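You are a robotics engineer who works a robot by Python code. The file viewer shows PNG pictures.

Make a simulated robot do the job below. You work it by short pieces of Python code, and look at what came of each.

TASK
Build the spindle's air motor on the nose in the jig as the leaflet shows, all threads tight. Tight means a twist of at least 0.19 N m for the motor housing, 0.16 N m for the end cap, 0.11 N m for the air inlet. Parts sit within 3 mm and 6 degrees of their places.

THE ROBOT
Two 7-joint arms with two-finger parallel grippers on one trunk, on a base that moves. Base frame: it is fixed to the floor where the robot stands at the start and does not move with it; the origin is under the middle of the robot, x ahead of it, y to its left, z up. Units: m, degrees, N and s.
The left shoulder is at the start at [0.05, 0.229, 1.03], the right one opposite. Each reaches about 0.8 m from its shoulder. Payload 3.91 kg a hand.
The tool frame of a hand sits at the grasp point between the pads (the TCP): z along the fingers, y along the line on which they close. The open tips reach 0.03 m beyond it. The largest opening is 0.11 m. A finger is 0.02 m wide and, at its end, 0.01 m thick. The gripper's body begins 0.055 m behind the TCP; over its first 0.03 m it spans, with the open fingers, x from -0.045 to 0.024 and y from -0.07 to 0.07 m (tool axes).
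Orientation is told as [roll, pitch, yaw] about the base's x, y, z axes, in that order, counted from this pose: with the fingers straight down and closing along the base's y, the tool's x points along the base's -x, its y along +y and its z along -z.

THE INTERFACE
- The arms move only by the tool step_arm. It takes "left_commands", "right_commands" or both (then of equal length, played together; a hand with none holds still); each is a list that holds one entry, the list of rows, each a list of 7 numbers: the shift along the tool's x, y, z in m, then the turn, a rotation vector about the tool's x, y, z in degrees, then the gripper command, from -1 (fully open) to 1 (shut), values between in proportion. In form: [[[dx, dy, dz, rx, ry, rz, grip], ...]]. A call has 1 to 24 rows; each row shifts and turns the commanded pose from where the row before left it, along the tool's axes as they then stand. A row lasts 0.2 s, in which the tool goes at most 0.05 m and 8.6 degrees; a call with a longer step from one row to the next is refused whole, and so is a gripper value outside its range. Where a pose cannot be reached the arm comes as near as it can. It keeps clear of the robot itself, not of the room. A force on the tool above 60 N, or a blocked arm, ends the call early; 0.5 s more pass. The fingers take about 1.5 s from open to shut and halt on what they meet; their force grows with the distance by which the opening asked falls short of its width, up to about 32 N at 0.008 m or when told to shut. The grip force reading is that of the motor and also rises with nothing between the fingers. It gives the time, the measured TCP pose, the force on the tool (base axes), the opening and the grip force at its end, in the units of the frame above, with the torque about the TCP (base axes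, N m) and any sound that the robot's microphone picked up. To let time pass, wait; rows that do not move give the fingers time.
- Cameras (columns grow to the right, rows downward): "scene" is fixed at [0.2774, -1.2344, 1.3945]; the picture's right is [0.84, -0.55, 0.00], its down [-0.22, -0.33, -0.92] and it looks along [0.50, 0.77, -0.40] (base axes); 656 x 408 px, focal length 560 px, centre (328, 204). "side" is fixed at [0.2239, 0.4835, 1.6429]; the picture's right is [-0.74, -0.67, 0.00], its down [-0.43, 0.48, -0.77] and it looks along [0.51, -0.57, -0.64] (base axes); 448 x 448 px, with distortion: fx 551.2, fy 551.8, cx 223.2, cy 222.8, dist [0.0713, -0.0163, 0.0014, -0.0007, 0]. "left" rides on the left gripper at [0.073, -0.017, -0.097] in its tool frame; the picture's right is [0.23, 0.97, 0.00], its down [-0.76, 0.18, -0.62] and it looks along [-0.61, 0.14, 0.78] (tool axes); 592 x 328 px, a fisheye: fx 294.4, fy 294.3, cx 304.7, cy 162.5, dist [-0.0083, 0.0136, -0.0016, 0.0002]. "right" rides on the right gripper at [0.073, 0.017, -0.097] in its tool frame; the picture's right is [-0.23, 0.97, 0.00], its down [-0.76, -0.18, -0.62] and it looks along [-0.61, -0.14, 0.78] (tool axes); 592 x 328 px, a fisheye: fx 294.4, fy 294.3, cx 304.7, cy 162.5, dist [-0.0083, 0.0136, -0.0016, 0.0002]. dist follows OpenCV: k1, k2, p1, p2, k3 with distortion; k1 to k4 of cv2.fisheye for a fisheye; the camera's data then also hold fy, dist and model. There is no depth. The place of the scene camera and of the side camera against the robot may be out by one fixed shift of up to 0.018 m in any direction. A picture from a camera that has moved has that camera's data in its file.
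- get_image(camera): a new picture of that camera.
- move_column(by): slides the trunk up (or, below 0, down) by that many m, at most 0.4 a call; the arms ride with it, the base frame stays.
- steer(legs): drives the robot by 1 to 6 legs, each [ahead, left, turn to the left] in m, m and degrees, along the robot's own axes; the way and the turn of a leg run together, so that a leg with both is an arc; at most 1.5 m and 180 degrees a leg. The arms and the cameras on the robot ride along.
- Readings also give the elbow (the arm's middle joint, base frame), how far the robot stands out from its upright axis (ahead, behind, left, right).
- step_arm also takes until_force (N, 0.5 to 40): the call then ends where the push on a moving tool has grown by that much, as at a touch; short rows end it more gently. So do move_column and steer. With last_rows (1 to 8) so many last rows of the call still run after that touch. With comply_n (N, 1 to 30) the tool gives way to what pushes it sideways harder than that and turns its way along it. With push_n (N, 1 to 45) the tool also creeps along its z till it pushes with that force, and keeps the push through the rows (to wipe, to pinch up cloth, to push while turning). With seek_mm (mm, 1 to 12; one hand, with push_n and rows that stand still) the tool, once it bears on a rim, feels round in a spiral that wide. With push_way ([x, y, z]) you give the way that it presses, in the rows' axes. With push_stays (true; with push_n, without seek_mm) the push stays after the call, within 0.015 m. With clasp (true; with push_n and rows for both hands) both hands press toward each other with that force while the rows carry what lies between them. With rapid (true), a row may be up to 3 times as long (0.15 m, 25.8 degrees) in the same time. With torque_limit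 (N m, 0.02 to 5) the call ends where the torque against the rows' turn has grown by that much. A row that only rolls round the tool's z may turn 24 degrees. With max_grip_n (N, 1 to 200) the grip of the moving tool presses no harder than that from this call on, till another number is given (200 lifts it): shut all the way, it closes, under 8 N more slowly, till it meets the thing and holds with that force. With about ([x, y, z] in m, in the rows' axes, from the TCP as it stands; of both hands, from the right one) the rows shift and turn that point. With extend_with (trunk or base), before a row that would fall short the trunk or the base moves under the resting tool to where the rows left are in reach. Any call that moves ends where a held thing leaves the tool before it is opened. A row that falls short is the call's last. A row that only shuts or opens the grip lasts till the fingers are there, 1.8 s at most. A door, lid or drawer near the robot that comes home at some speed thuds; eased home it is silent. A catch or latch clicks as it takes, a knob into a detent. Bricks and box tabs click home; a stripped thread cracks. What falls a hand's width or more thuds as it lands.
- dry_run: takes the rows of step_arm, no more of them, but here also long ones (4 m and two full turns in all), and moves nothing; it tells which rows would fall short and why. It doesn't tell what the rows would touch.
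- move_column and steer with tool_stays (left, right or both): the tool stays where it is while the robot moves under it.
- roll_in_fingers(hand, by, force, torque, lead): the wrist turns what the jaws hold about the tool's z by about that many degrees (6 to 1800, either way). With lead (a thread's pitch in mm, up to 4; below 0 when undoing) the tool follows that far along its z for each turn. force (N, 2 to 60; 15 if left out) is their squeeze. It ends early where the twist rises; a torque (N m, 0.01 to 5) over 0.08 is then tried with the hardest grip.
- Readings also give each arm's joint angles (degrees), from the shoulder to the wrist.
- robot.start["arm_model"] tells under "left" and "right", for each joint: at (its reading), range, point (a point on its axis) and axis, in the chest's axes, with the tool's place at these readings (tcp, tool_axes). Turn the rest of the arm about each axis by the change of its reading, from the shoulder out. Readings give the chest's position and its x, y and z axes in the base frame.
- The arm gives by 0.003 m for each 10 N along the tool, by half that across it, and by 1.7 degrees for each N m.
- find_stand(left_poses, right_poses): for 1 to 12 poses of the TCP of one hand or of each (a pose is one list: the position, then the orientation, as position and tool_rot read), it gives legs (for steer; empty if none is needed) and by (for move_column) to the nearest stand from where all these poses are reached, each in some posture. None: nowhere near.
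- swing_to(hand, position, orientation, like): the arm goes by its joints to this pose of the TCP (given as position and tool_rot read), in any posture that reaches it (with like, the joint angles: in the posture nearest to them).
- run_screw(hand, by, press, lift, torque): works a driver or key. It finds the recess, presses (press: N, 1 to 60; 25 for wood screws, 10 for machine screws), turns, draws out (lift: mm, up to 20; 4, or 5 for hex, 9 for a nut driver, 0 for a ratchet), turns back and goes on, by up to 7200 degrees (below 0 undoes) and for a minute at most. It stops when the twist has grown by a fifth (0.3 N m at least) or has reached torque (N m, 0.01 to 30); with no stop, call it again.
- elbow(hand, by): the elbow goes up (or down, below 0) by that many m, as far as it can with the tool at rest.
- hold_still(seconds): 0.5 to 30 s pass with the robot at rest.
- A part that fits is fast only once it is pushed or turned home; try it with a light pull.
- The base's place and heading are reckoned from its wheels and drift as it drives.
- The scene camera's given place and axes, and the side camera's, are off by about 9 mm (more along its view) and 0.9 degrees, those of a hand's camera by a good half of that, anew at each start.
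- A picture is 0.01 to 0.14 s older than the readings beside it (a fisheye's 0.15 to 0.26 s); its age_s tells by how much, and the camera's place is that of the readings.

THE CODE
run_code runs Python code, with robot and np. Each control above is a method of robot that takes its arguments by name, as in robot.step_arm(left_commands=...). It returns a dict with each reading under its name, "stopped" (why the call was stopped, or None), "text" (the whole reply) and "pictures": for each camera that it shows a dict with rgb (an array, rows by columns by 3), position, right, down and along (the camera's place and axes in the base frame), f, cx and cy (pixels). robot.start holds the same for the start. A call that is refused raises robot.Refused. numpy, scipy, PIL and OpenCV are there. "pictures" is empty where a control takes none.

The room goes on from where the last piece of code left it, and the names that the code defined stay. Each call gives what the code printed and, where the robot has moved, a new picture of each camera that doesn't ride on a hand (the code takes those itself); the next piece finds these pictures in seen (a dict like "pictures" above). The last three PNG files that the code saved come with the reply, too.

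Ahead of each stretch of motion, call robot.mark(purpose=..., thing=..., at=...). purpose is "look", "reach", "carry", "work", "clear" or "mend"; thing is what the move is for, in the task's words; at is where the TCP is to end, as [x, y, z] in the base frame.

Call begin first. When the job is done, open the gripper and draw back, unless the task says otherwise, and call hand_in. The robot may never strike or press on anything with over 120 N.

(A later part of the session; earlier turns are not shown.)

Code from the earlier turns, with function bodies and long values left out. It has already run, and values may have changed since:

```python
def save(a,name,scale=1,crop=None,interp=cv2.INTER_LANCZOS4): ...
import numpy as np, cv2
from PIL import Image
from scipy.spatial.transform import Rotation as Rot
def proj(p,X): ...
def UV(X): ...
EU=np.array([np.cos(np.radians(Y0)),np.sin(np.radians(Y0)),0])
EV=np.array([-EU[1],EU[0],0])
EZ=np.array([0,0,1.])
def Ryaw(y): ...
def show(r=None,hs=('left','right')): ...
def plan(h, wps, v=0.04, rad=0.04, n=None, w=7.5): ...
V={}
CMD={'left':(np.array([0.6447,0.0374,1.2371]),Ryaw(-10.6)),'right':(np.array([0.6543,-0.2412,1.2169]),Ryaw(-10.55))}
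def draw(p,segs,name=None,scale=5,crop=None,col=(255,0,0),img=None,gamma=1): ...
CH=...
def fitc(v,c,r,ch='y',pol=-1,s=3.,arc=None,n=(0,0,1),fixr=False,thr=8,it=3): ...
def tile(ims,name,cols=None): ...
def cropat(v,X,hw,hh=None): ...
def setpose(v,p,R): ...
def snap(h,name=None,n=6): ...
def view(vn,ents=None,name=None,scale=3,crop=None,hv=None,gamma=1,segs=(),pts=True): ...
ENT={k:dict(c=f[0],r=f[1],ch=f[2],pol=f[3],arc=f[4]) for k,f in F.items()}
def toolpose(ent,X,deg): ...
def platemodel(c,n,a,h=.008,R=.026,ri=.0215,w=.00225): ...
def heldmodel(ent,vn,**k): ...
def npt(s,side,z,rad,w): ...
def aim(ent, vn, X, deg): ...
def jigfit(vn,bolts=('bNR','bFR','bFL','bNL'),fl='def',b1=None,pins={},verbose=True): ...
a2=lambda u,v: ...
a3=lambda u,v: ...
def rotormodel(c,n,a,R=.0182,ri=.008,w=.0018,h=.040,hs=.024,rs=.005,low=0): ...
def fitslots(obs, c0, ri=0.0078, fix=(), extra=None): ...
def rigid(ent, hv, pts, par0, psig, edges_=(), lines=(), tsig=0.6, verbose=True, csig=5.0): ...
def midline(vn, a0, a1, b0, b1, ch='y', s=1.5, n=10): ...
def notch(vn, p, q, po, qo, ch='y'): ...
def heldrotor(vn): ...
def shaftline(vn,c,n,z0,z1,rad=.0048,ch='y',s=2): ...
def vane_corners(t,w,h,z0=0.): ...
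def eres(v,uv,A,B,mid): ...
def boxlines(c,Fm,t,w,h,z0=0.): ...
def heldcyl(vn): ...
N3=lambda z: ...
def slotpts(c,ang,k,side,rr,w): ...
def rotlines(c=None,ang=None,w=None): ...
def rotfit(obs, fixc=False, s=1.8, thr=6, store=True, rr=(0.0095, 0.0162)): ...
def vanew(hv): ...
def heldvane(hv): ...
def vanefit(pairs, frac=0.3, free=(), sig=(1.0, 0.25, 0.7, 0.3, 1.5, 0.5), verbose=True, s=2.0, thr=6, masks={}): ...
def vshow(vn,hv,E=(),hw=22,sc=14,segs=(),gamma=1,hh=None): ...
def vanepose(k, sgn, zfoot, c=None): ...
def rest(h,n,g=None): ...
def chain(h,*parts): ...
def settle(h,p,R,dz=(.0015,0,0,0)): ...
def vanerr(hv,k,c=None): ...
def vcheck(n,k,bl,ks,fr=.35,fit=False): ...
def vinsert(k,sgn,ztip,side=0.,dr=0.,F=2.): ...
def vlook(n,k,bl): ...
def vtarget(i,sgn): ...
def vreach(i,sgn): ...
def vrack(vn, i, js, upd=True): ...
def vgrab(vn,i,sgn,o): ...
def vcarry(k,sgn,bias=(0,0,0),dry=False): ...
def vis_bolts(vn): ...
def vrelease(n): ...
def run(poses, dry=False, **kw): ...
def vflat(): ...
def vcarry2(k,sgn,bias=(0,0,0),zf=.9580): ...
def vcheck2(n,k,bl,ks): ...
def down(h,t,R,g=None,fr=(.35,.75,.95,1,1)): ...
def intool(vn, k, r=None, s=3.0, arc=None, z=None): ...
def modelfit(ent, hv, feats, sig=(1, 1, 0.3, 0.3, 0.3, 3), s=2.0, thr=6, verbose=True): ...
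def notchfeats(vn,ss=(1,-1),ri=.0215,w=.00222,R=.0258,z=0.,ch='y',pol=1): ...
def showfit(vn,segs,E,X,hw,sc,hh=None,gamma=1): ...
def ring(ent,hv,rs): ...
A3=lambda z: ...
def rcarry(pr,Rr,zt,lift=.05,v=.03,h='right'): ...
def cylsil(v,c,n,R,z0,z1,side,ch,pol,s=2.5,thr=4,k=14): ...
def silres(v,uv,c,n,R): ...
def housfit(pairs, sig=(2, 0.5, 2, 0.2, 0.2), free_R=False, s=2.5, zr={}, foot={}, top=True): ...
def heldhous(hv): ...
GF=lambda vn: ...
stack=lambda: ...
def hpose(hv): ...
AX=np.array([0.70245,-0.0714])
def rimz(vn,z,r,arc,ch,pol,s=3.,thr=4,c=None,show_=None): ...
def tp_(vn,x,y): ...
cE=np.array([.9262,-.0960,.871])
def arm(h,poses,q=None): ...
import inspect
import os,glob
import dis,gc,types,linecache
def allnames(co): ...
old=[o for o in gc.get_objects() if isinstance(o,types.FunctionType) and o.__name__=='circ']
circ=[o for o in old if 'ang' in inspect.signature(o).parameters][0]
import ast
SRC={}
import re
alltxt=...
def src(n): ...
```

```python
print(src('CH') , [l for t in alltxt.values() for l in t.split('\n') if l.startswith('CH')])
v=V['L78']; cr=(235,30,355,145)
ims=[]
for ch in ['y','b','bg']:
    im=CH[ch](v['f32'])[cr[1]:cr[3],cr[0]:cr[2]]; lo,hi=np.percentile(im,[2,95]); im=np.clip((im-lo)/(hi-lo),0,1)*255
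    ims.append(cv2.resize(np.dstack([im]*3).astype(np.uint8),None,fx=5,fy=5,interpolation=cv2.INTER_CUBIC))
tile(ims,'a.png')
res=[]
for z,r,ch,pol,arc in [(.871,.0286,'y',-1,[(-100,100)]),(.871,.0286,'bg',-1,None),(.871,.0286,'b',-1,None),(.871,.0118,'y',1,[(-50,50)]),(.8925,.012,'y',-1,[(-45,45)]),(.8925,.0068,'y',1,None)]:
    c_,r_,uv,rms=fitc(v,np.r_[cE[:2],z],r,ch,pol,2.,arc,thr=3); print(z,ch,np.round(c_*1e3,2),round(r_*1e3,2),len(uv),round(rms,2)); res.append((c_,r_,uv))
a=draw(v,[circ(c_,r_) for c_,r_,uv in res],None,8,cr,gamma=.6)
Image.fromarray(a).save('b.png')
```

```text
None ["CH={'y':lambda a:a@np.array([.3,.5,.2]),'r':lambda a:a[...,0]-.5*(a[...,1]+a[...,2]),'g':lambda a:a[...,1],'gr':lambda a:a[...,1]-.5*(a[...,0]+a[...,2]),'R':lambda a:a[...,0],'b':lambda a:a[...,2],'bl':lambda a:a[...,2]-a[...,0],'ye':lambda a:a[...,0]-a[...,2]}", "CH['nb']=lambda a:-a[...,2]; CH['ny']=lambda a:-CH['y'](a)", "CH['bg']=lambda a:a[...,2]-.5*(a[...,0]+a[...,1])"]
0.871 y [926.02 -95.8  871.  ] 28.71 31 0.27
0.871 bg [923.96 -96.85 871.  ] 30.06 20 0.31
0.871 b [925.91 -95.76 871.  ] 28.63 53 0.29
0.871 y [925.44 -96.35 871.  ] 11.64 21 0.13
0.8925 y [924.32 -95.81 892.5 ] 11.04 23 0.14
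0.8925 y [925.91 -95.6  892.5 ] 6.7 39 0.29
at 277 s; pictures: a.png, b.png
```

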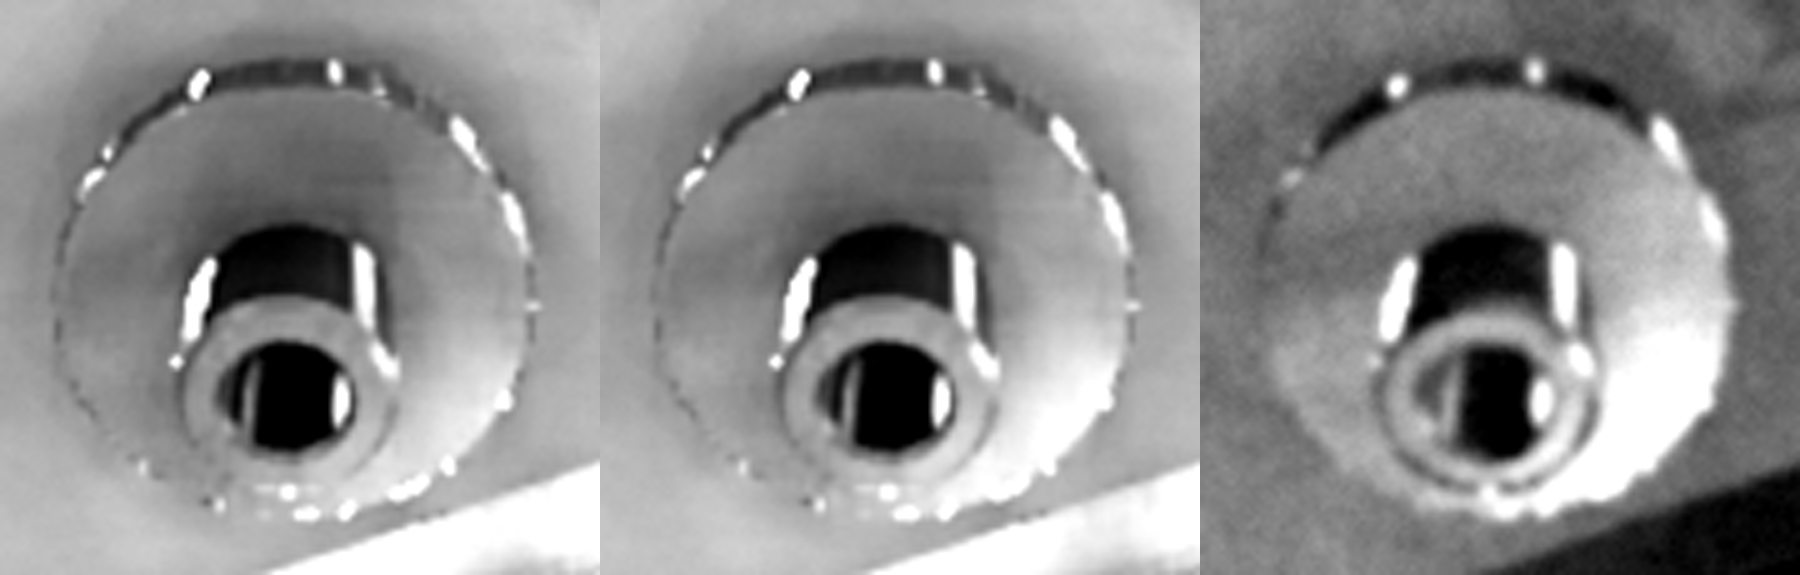

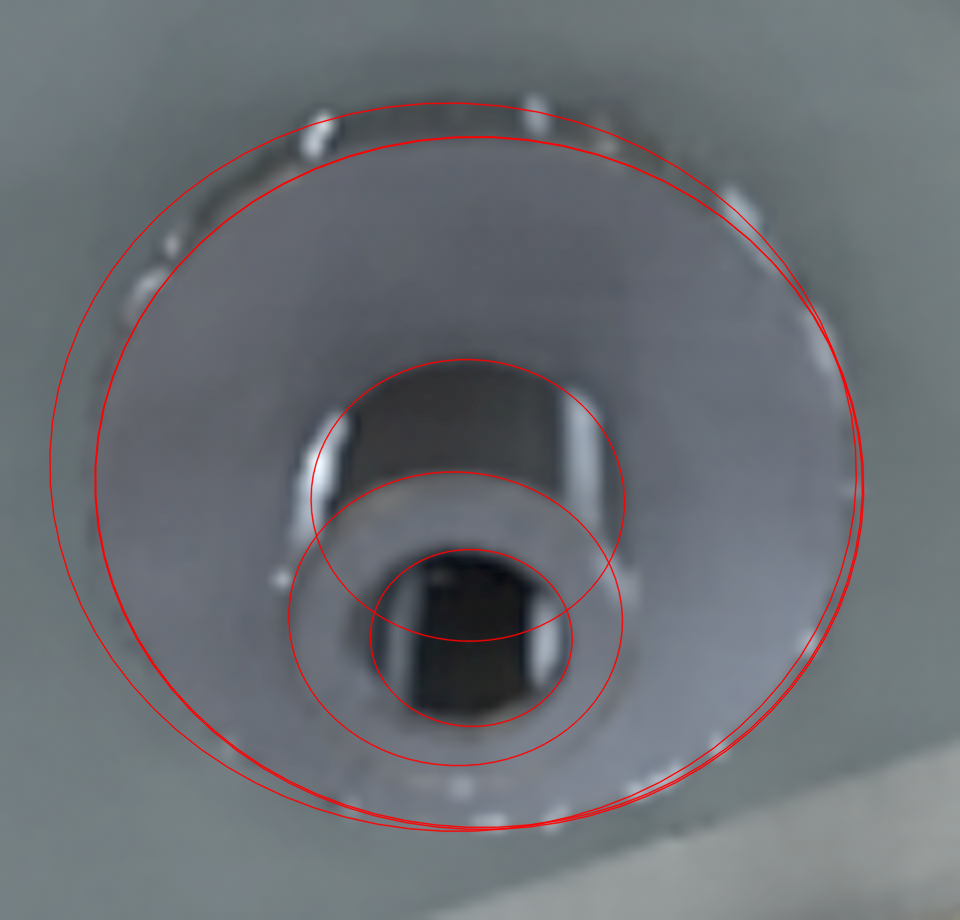

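```python
cE=np.array([.92595,-.0958,.871])
print(v['tR'].T@(cE-v['tp'])*1e3, Rot.from_matrix(v['tR']@Ryaw(-45).T).as_rotvec(degrees=True))
t=CMD['left'][0]+(np.r_[cE[:2],.895]-v['tp']); t[2]=.895; print(t)
P_=down('left',t,Ryaw(-45),fr=(.3,.65,.9,1,1,1))
run({'left':P_},dry=True)
r=run({'left':P_}); show(r,('left',))
v=snap('left','L79')
res=[]
for z,r,ch,pol,arc in [(.871,.0286,'y',-1,[(-50,50)]),(.871,.0286,'b',-1,None),(.871,.0118,'y',1,[(-50,50)]),(.8925,.012,'y',-1,[(-45,45)]),(.8925,.0068,'y',1,None)]:
    c_,r_,uv,rms=fitc(v,np.r_[cE[:2],z],r,ch,pol,2.5,arc,thr=3,fixr=(r>.02)); print(z,ch,np.round(c_*1e3,2),round(r_*1e3,2),len(uv),round(rms,2),np.round(v['tR'].T@(c_-v['tp'])*1e3,2)); res.append((c_,r_,uv))
cr=cropat(v,cE+[0,0,.008],100,80)
draw(v,[circ(c_,r_) for c_,r_,uv in res],'a.png',6,cr,gamma=.6)
```

```text
[ 0.3932 -0.7444 62.2035] [-0.1907  0.2122 -0.1565]
[ 0.9252 -0.0965  0.895 ]
every row is in reach
t 278.0 stopped: None {"left joints allow a turn about the tool's z of": [160.0, -180.0]}
  left [ 0.9258 -0.0973  0.8951] [-0.3, 0.0, -45.2] err mm [ 0.6 -0.8  0.1] deg [-0.21  0.21 -0.2 ] F [0.1, -0.3, 0.6] T [0.0, 0.01, 0.02] gap 0.0738 0.1 q [ 85 -10 -87  15  85 -87 -10] {'left_mean force': [-0.36, -0.04, -0.25]}
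0.871 y [924.9 -97.6 871. ] 28.6 24 0.23 [-0.07 -1.1  23.87]
0.871 b [925.2  -97.28 871.  ] 28.6 53 0.29 [-0.06 -0.66 23.87]
0.871 y [925.24 -97.77 871.  ] 11.66 27 0.2 [-0.43 -0.98 23.87]
0.8925 y [925.03 -97.86 892.5 ] 11.99 27 0.18 [-0.33 -1.31  2.38]
0.8925 y [925.44 -97.01 892.5 ] 6.66 38 0.35 [-0.02 -0.42  2.37]
at 278 s; pictures: scene, side, a.png
```

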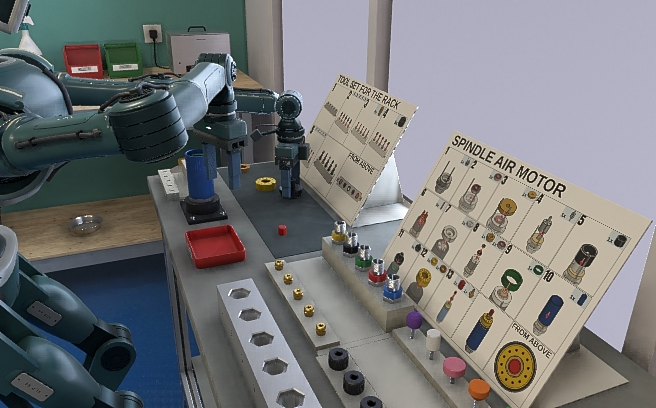

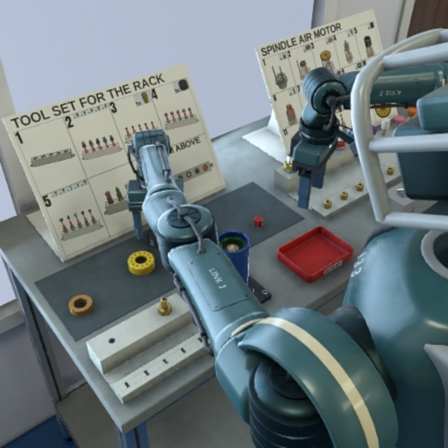

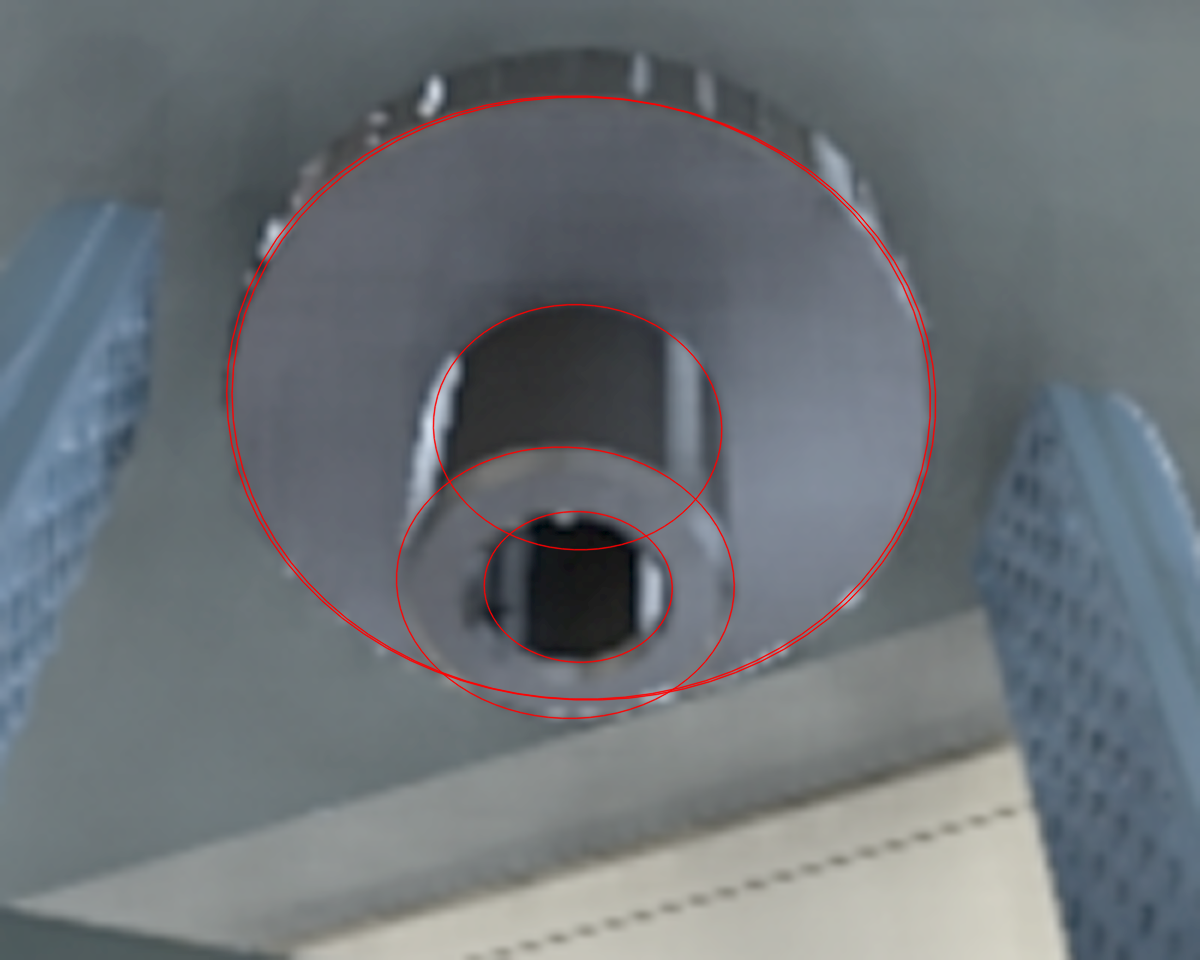

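```python
r=run({'left':rest('left',1,1.)},max_grip_n=15); show(r,('left',))
v=snap('left','L80')
res=[]
for z,r,ch,pol,arc in [(.871,.0286,'y',-1,[(-50,50)]),(.871,.0286,'b',-1,None),(.871,.0118,'y',1,[(-50,50)]),(.8925,.012,'y',-1,[(-45,45)]),(.8925,.0068,'y',1,None)]:
    c_,r_,uv,rms=fitc(v,np.r_[v['tp'][:2],z],r,ch,pol,2.5,arc,thr=3,fixr=(r>.02)); print(z,ch,np.round(c_*1e3,2),round(r_*1e3,2),len(uv),round(rms,2),np.round(v['tR'].T@(c_-v['tp'])*1e3,2)); res.append((c_,r_,uv))
cr=cropat(v,cE+[0,0,.008],100,80)
draw(v,[circ(c_,r_) for c_,r_,uv in res],'a.png',6,cr,gamma=.6)
view('R77',name='b.png',scale=2)
print(V['R77']['tp'])
```

```text
t 279.4 stopped: None {"left joints allow a turn about the tool's z of": [160.0, -180.0]}
  left [ 0.9256 -0.0975  0.8951] [-0.3, 0.0, -45.2] err mm [ 0.4 -1.   0.1] deg [-0.21  0.21 -0.2 ] F [-0.7, -0.9, 0.5] T [0.01, 0.01, 0.0] gap 0.0567 12.3 q [ 85 -10 -87  15  85 -87 -10] {'left_mean force': [0.08, -0.05, -0.05]}
0.871 y [925.34 -96.98 871.  ] 28.6 26 0.22 [ 0.09 -0.09 23.87]
0.871 b [925.6  -96.67 871.  ] 28.6 45 0.28 [ 0.14  0.31 23.87]
0.871 y [926.02 -97.38 871.  ] 11.97 25 0.15 [-0.67  0.1  23.87]
0.8925 y [925.26 -97.14 892.5 ] 11.71 26 0.13 [ 0.06 -0.39  2.37]
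0.8925 y [925.47 -97.25 892.5 ] 6.56 58 0.23 [-0.17 -0.31  2.37]
[ 0.6779 -0.2709  1.0245]
at 279 s; pictures: scene, side, a.png, b.png
```

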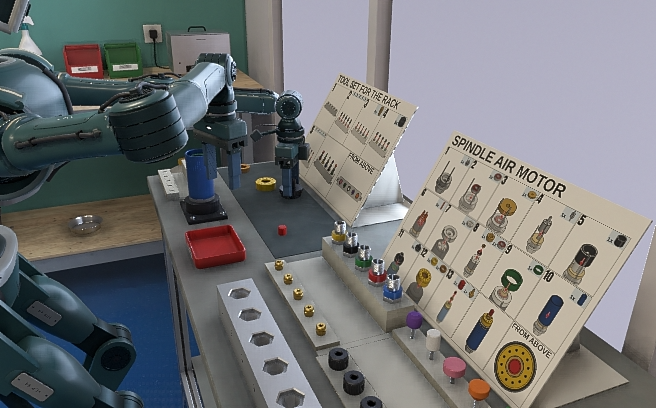

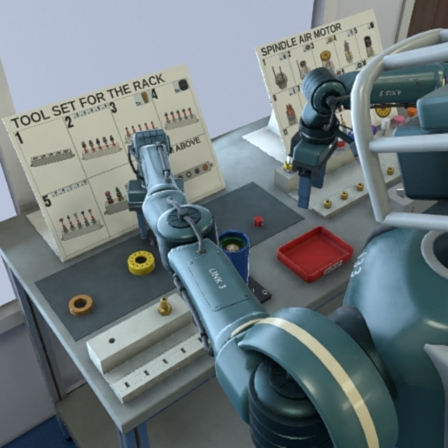

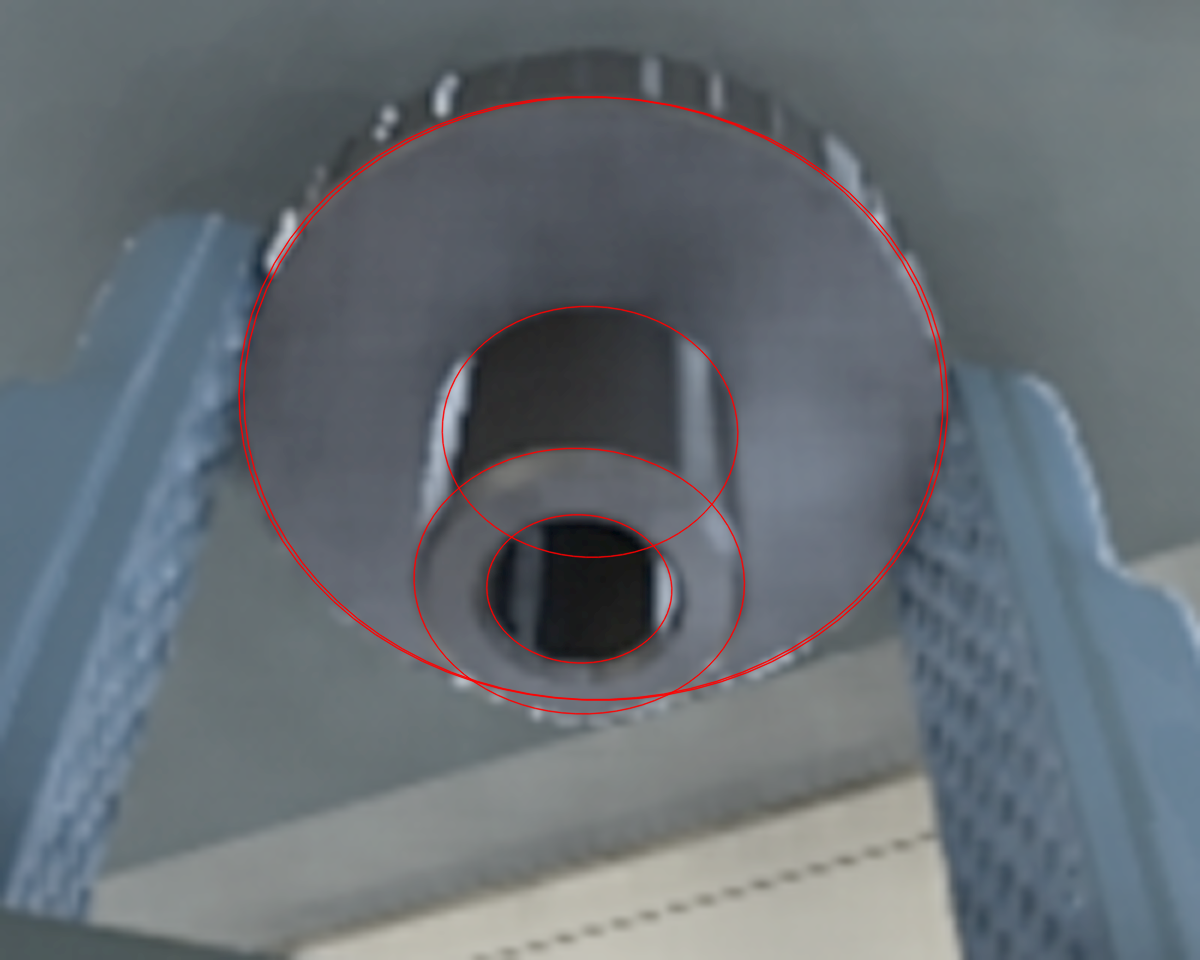

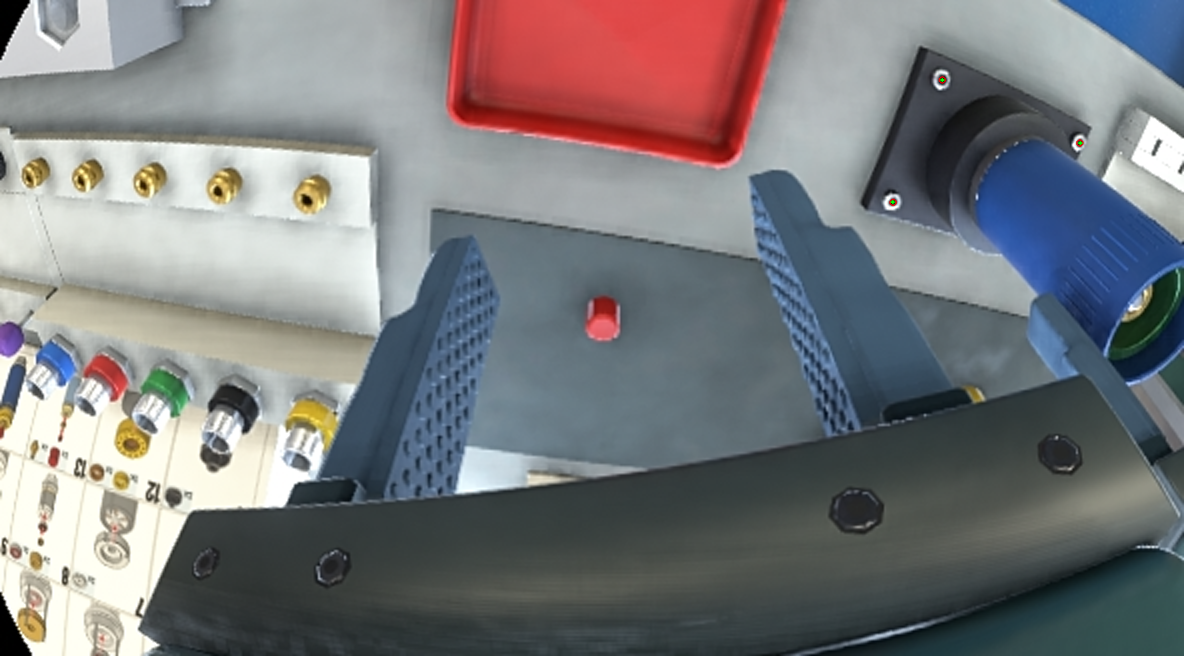

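```python
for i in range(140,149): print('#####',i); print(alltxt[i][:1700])
print(src('setpose')[1]); print(src('tcam')[1]); print(src('bolt')[1]); print(src('_run') or src('run'))
```

```text
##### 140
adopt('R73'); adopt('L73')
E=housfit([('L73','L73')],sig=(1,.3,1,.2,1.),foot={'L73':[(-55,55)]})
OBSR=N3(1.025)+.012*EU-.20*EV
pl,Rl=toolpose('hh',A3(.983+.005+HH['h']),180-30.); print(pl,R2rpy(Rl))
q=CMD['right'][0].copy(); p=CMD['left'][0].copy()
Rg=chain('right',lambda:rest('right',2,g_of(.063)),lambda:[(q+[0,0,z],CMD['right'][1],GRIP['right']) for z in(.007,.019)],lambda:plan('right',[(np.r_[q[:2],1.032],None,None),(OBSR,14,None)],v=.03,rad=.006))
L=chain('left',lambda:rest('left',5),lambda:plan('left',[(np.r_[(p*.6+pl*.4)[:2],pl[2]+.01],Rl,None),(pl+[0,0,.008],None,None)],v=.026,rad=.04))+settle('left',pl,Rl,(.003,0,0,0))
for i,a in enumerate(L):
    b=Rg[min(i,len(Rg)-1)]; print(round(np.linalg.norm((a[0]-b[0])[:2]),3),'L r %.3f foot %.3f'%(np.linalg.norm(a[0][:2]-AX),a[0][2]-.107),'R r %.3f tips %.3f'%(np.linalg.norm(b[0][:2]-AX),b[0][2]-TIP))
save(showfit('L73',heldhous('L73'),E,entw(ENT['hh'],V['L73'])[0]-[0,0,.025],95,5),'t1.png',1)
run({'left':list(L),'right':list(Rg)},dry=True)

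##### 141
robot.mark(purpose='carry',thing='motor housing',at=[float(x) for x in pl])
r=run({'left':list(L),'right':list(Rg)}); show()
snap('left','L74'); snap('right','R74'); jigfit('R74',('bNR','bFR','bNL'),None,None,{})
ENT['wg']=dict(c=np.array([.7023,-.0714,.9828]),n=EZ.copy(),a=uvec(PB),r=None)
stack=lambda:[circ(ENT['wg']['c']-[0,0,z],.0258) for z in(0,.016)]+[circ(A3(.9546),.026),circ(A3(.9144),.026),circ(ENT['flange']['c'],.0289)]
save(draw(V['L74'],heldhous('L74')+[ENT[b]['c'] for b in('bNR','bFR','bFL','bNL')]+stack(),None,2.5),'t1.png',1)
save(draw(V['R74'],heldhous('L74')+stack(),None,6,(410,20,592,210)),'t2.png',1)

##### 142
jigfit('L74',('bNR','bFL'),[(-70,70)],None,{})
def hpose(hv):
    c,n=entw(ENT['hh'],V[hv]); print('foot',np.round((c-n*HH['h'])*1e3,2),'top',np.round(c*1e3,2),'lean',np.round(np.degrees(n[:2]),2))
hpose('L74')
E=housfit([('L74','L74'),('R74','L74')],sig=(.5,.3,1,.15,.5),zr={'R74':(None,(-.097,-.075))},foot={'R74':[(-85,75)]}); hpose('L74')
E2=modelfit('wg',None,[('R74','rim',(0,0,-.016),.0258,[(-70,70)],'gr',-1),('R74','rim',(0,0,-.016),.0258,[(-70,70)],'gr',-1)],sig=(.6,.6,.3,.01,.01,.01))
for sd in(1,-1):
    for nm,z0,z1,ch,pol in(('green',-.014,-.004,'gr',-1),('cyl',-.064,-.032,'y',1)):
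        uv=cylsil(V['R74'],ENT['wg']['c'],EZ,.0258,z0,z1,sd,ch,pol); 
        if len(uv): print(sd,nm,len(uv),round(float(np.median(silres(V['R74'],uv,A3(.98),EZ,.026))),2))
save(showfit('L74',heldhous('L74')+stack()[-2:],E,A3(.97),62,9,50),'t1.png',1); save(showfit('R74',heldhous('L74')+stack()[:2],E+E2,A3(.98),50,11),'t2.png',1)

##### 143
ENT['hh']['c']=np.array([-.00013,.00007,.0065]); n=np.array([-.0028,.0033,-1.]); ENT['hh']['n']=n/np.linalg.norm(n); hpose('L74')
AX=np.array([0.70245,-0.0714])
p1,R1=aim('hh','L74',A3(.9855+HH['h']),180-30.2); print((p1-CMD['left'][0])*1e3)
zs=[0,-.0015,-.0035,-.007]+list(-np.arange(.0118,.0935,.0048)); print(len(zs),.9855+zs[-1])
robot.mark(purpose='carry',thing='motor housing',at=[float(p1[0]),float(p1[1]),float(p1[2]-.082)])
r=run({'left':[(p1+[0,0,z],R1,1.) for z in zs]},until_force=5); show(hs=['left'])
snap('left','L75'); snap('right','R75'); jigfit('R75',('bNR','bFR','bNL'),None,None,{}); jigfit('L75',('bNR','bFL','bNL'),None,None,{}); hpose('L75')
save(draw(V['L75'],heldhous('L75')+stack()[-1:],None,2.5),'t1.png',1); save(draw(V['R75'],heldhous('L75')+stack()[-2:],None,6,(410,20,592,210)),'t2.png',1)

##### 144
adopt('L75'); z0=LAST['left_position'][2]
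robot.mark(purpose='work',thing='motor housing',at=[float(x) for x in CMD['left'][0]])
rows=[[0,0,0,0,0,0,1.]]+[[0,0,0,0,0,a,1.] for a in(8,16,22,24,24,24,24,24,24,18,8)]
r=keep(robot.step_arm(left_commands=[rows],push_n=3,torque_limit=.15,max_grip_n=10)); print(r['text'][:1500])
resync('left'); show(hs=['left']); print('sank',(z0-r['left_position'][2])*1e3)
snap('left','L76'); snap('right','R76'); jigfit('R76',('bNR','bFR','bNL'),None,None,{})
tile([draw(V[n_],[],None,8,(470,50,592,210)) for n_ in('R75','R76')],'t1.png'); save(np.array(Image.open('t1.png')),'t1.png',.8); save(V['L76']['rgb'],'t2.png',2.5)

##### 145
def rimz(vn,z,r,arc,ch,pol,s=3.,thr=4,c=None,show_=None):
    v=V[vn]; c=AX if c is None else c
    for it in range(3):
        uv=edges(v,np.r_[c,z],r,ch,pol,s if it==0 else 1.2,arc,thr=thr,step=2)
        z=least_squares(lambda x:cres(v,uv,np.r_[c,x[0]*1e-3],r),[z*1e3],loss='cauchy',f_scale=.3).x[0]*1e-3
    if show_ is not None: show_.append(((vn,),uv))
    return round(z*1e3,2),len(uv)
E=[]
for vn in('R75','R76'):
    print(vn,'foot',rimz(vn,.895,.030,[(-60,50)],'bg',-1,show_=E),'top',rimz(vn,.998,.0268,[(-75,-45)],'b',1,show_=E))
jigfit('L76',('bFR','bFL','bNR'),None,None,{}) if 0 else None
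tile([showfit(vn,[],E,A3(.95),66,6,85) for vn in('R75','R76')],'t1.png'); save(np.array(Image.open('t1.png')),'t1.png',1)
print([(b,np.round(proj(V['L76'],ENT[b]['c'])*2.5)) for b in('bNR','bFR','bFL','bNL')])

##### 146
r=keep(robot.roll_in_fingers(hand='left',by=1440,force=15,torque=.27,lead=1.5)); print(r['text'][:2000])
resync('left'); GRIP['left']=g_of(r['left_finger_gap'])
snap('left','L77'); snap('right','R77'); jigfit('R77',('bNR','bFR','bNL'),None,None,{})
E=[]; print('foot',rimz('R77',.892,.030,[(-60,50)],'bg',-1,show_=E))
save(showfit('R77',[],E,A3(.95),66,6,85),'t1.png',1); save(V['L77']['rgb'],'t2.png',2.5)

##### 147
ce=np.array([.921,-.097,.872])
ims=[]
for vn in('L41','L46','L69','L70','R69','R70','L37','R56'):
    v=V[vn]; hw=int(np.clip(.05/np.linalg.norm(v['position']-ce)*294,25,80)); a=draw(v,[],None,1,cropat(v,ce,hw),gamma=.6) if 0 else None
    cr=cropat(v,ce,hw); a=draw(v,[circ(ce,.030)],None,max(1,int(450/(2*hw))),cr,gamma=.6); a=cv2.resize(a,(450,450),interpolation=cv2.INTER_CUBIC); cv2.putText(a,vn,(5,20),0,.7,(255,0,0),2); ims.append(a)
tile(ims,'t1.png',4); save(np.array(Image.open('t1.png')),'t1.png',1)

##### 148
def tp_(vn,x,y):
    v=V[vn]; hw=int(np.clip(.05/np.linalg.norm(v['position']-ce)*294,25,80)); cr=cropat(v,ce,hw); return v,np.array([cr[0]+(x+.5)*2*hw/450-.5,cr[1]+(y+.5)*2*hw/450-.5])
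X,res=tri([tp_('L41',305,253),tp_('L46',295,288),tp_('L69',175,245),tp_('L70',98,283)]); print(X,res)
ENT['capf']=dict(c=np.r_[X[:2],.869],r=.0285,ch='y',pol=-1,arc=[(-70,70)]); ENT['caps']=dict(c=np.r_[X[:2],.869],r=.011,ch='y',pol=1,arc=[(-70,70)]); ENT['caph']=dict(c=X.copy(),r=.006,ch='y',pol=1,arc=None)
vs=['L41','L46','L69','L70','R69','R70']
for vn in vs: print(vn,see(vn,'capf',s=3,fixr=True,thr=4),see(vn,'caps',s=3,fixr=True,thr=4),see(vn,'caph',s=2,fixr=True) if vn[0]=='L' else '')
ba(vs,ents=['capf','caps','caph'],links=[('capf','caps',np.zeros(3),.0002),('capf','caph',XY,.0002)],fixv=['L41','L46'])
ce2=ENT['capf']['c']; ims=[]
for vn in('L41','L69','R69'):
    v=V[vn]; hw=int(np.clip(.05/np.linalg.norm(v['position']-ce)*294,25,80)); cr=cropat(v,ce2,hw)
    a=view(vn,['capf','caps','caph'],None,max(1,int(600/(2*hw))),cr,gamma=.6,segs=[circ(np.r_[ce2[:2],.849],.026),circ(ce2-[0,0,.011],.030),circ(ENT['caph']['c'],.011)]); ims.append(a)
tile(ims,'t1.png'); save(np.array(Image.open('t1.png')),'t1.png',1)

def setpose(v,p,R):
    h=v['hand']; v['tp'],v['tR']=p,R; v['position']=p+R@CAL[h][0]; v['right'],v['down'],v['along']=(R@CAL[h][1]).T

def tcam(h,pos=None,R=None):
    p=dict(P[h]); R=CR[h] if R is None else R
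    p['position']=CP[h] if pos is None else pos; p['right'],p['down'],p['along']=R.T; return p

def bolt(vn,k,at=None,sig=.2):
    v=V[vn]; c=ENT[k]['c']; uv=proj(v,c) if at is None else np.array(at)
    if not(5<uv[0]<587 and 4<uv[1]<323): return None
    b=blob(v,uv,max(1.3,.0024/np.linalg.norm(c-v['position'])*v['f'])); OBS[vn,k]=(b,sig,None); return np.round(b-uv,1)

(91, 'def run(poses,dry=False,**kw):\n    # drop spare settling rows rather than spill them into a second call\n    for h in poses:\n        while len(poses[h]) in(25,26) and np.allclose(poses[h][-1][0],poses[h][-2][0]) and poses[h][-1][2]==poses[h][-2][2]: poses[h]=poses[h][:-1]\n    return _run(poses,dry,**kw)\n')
at 279 s; pictures: none, as the robot has not moved
```

```python
def fake(h,p,R):
    v=dict(V['R77' if h=='right' else 'L80']); setpose(v,np.array(p),R); return v
for du,dv,z,yw in [(.012,-.2,1.075,14),(.012,-.2,1.09,14),(.04,-.2,1.075,14),(.04,-.19,1.08,10),(.012,-.2,1.08,0),(.03,-.2,1.09,10)]:
    f=fake('right',N3(z)+du*EU+dv*EV,Ryaw(yw))
    print(du,dv,z,yw,[tuple(np.round(proj(f,X)).astype(int)) for X in (A3(.9935),A3(1.02),A3(1.05),ENT['bNR']['c'],ENT['bFR']['c'],ENT['bNL']['c'])])
for yw in (-30,-10,0,20,45):
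    f=fake('left',A3(1.0434),Ryaw(yw)); print(yw,[(b,tuple(np.round(proj(f,ENT[b]['c'])).astype(int).tolist())) for b in('bNR','bFR','bFL','bNL')])
print(np.round(proj(V['L80'],circ(cE,.029,ang=np.arange(0,360,45)))).tolist())
```

```text
0.012 -0.2 1.075 14 [(np.int64(542), np.int64(127)), (np.int64(560), np.int64(145)), (np.int64(582), np.int64(169)), (np.int64(449), np.int64(29)), (np.int64(429), np.int64(83)), (np.int64(515), np.int64(57))]
0.012 -0.2 1.09 14 [(np.int64(532), np.int64(118)), (np.int64(549), np.int64(135)), (np.int64(571), np.int64(157)), (np.int64(443), np.int64(26)), (np.int64(424), np.int64(78)), (np.int64(508), np.int64(53))]
0.04 -0.2 1.075 14 [(np.int64(557), np.int64(100)), (np.int64(577), np.int64(116)), (np.int64(602), np.int64(138)), (np.int64(457), np.int64(5)), (np.int64(437), np.int64(61)), (np.int64(523), np.int64(37))]
0.04 -0.19 1.08 10 [(np.int64(552), np.int64(78)), (np.int64(573), np.int64(93)), (np.int64(600), np.int64(114)), (np.int64(445), np.int64(-8)), (np.int64(430), np.int64(49)), (np.int64(517), np.int64(19))]
0.012 -0.2 1.08 0 [(np.int64(558), np.int64(73)), (np.int64(580), np.int64(87)), (np.int64(607), np.int64(107)), (np.int64(445), np.int64(-6)), (np.int64(439), np.int64(53)), (np.int64(519), np.int64(7))]
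0.03 -0.2 1.09 10 [(np.int64(547), np.int64(87)), (np.int64(566), np.int64(101)), (np.int64(591), np.int64(121)), (np.int64(447), np.int64(2)), (np.int64(432), np.int64(56)), (np.int64(516), np.int64(27))]
-30 [('bNR', (238, 17)), ('bFR', (251, 80)), ('bFL', (353, 69)), ('bNL', (349, 2))]
-10 [('bNR', (250, -2)), ('bFR', (239, 64)), ('bFL', (340, 84)), ('bNL', (359, 22))]
0 [('bNR', (259, -10)), ('bFR', (236, 54)), ('bFL', (331, 90)), ('bNL', (362, 32))]
20 [('bNR', (281, -20)), ('bFR', (234, 33)), ('bFL', (312, 97)), ('bNL', (360, 53))]
45 [('bNR', (311, -21)), ('bFR', (242, 8)), ('bFL', (287, 98)), ('bNL', (348, 76))]
[[326.0, 166.0], [353.0, 138.0], [349.0, 98.0], [310.0, 72.0], [261.0, 80.0], [237.0, 116.0], [250.0, 153.0], [286.0, 172.0]]
at 279 s; pictures: none, as the robot has not moved
```

```python
v=V['L80']
nz=v['tR'].T@EZ
ENT['he']=dict(hand='left',c=np.array([0.0,0.0001,.02387]),n=nz/np.linalg.norm(nz),a=np.array([1.,0,0])-nz*nz[0],r=None); print(ENT['he'])
pl,Rl=toolpose('he',A3(.9935+.004+.022),180-30.); print(pl)
q=CMD['left'][0].copy()
Lc=chain('left',lambda:[(q+[0,0,z],CMD['left'][1],1.) for z in(.003,.011)],lambda:plan('left',[(q+[-.004,0,.05],None,None),(np.r_[(q*.45+pl*.55)[:2],pl[2]+.018],Rl,None),(np.r_[pl[:2],pl[2]+.010],None,None)],v=.028,rad=[.04,.06]))+settle('left',pl,Rl,(.003,0,0,0))
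OBSR2=N3(1.085)+.008*EU-.20*EV
Rg=chain('right',lambda:rest('right',5),lambda:plan('right',[(OBSR2,14,None)],v=.012))
for a in Lc: print('r %.3f foot %.3f'%(np.linalg.norm(a[0][:2]-AX),a[0][2]-.046),end=' | ')
print(len(Lc),len(Rg))
run({'left':list(Lc),'right':list(Rg)},dry=True)
print([ (np.round(q_).astype(int).tolist()) for q_,_ in arm('left',Lc)][::3])
```

```text
{'hand': 'left', 'c': array([0.    , 0.0001, 0.0239]), 'n': array([ 0.0009, -0.0057, -1.    ]), 'a': array([1.    , 0.    , 0.0009]), 'r': None}
[ 0.7025 -0.0714  1.0434]
r 0.224 foot 0.852 | r 0.224 foot 0.860 | r 0.222 foot 0.874 | r 0.214 foot 0.898 | r 0.199 foot 0.919 | r 0.182 foot 0.937 | r 0.163 foot 0.954 | r 0.145 foot 0.972 | r 0.126 foot 0.988 | r 0.104 foot 1.001 | r 0.080 foot 1.008 | r 0.055 foot 1.011 | r 0.029 foot 1.010 | r 0.010 foot 1.008 | r 0.000 foot 1.007 | r 0.000 foot 1.000 | r 0.000 foot 0.997 | r 0.000 foot 0.997 | r 0.000 foot 0.997 | 19 12
every row is in reach
[[86, -9, -87, 17, 85, -87, -8], [89, -3, -86, 31, 86, -92, -1], [94, 8, -83, 57, 89, -98, 22], [97, 14, -80, 74, 94, -103, 42], [97, 19, -78, 93, 98, -104, 57], [97, 20, -78, 100, 99, -103, 62], [96, 20, -78, 100, 99, -103, 62]]
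at 279 s; pictures: scene, side
```

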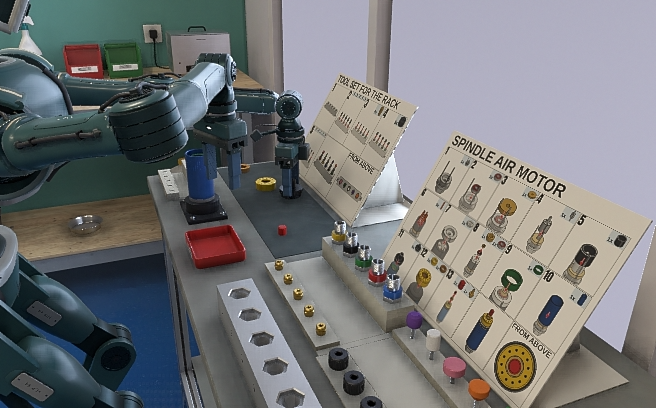

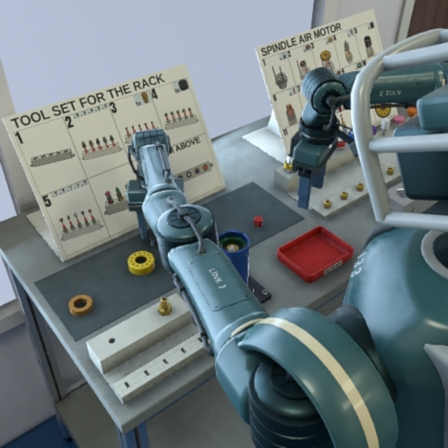

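```python
robot.mark(purpose='carry',thing='end cap',at=[float(x) for x in pl])
r=run({'left':list(Lc),'right':list(Rg)}); show()
snap('left','L81'); snap('right','R81'); jigfit('R81',('bNR','bFR','bNL'),None,None,{})
heldcap=lambda hv:ring('he',hv,[(0,.0288),(-.012,.0288),(-.022,.0257),(.0215,.0118),(.0215,.0068)])
mouth=lambda:[circ(A3(.9935),.030),circ(A3(.9935),.0263)]
save(draw(V['L81'],heldcap('L81')+mouth()+[ENT[b]['c'] for b in('bNR','bFR','bFL','bNL')],None,5,(200,0,400,200),gamma=.7),'a.png',1)
tile([draw(V['R81'],heldcap('L81')+mouth(),None,8,(480,70,592,190),gamma=.7),draw(V['R81'],[],None,8,(480,70,592,190),gamma=.7)],'b.png')
```

```text
t 283.3 stopped: None {"left joints allow a turn about the tool's z of": [230.0, -110.0], "right joints allow a turn about the tool's z of": [330.0, -30.0]}
  left [ 0.7033 -0.0714  1.0432] [-0.5, 0.3, -30.2] err mm [ 0.8 -0.  -0.2] deg [-0.03  0.3  -0.2 ] F [-0.2, 0.0, -1.4] T [0.04, 0.0, -0.01] gap 0.0567 12.4 q [  98   20  -80  100  100 -100   62] {'left_mean force': [-0.07, 0.23, -1.54]}
  right [ 0.6722 -0.2713  1.0857] [0.3, 0.0, 13.7] err mm [-1.3 -1.7  0.7] deg [ 0.29  0.07 -0.3 ] F [-0.2, -0.1, 0.2] T [-0.02, -0.03, 0.01] gap 0.0634 0.1 q [ 112   44  -91  107  -70   99 -140] {'right_mean force': [-0.67, 0.3, -0.29]}
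resid {}
  view R81 [ 0.73  0.11 -0.05] [-0.04 -0.12 -0.06] vs cmd [-0.36 -1.73  1.01] [ 0.24 -0.06 -0.39]
at 283 s; pictures: scene, side, a.png, b.png
```

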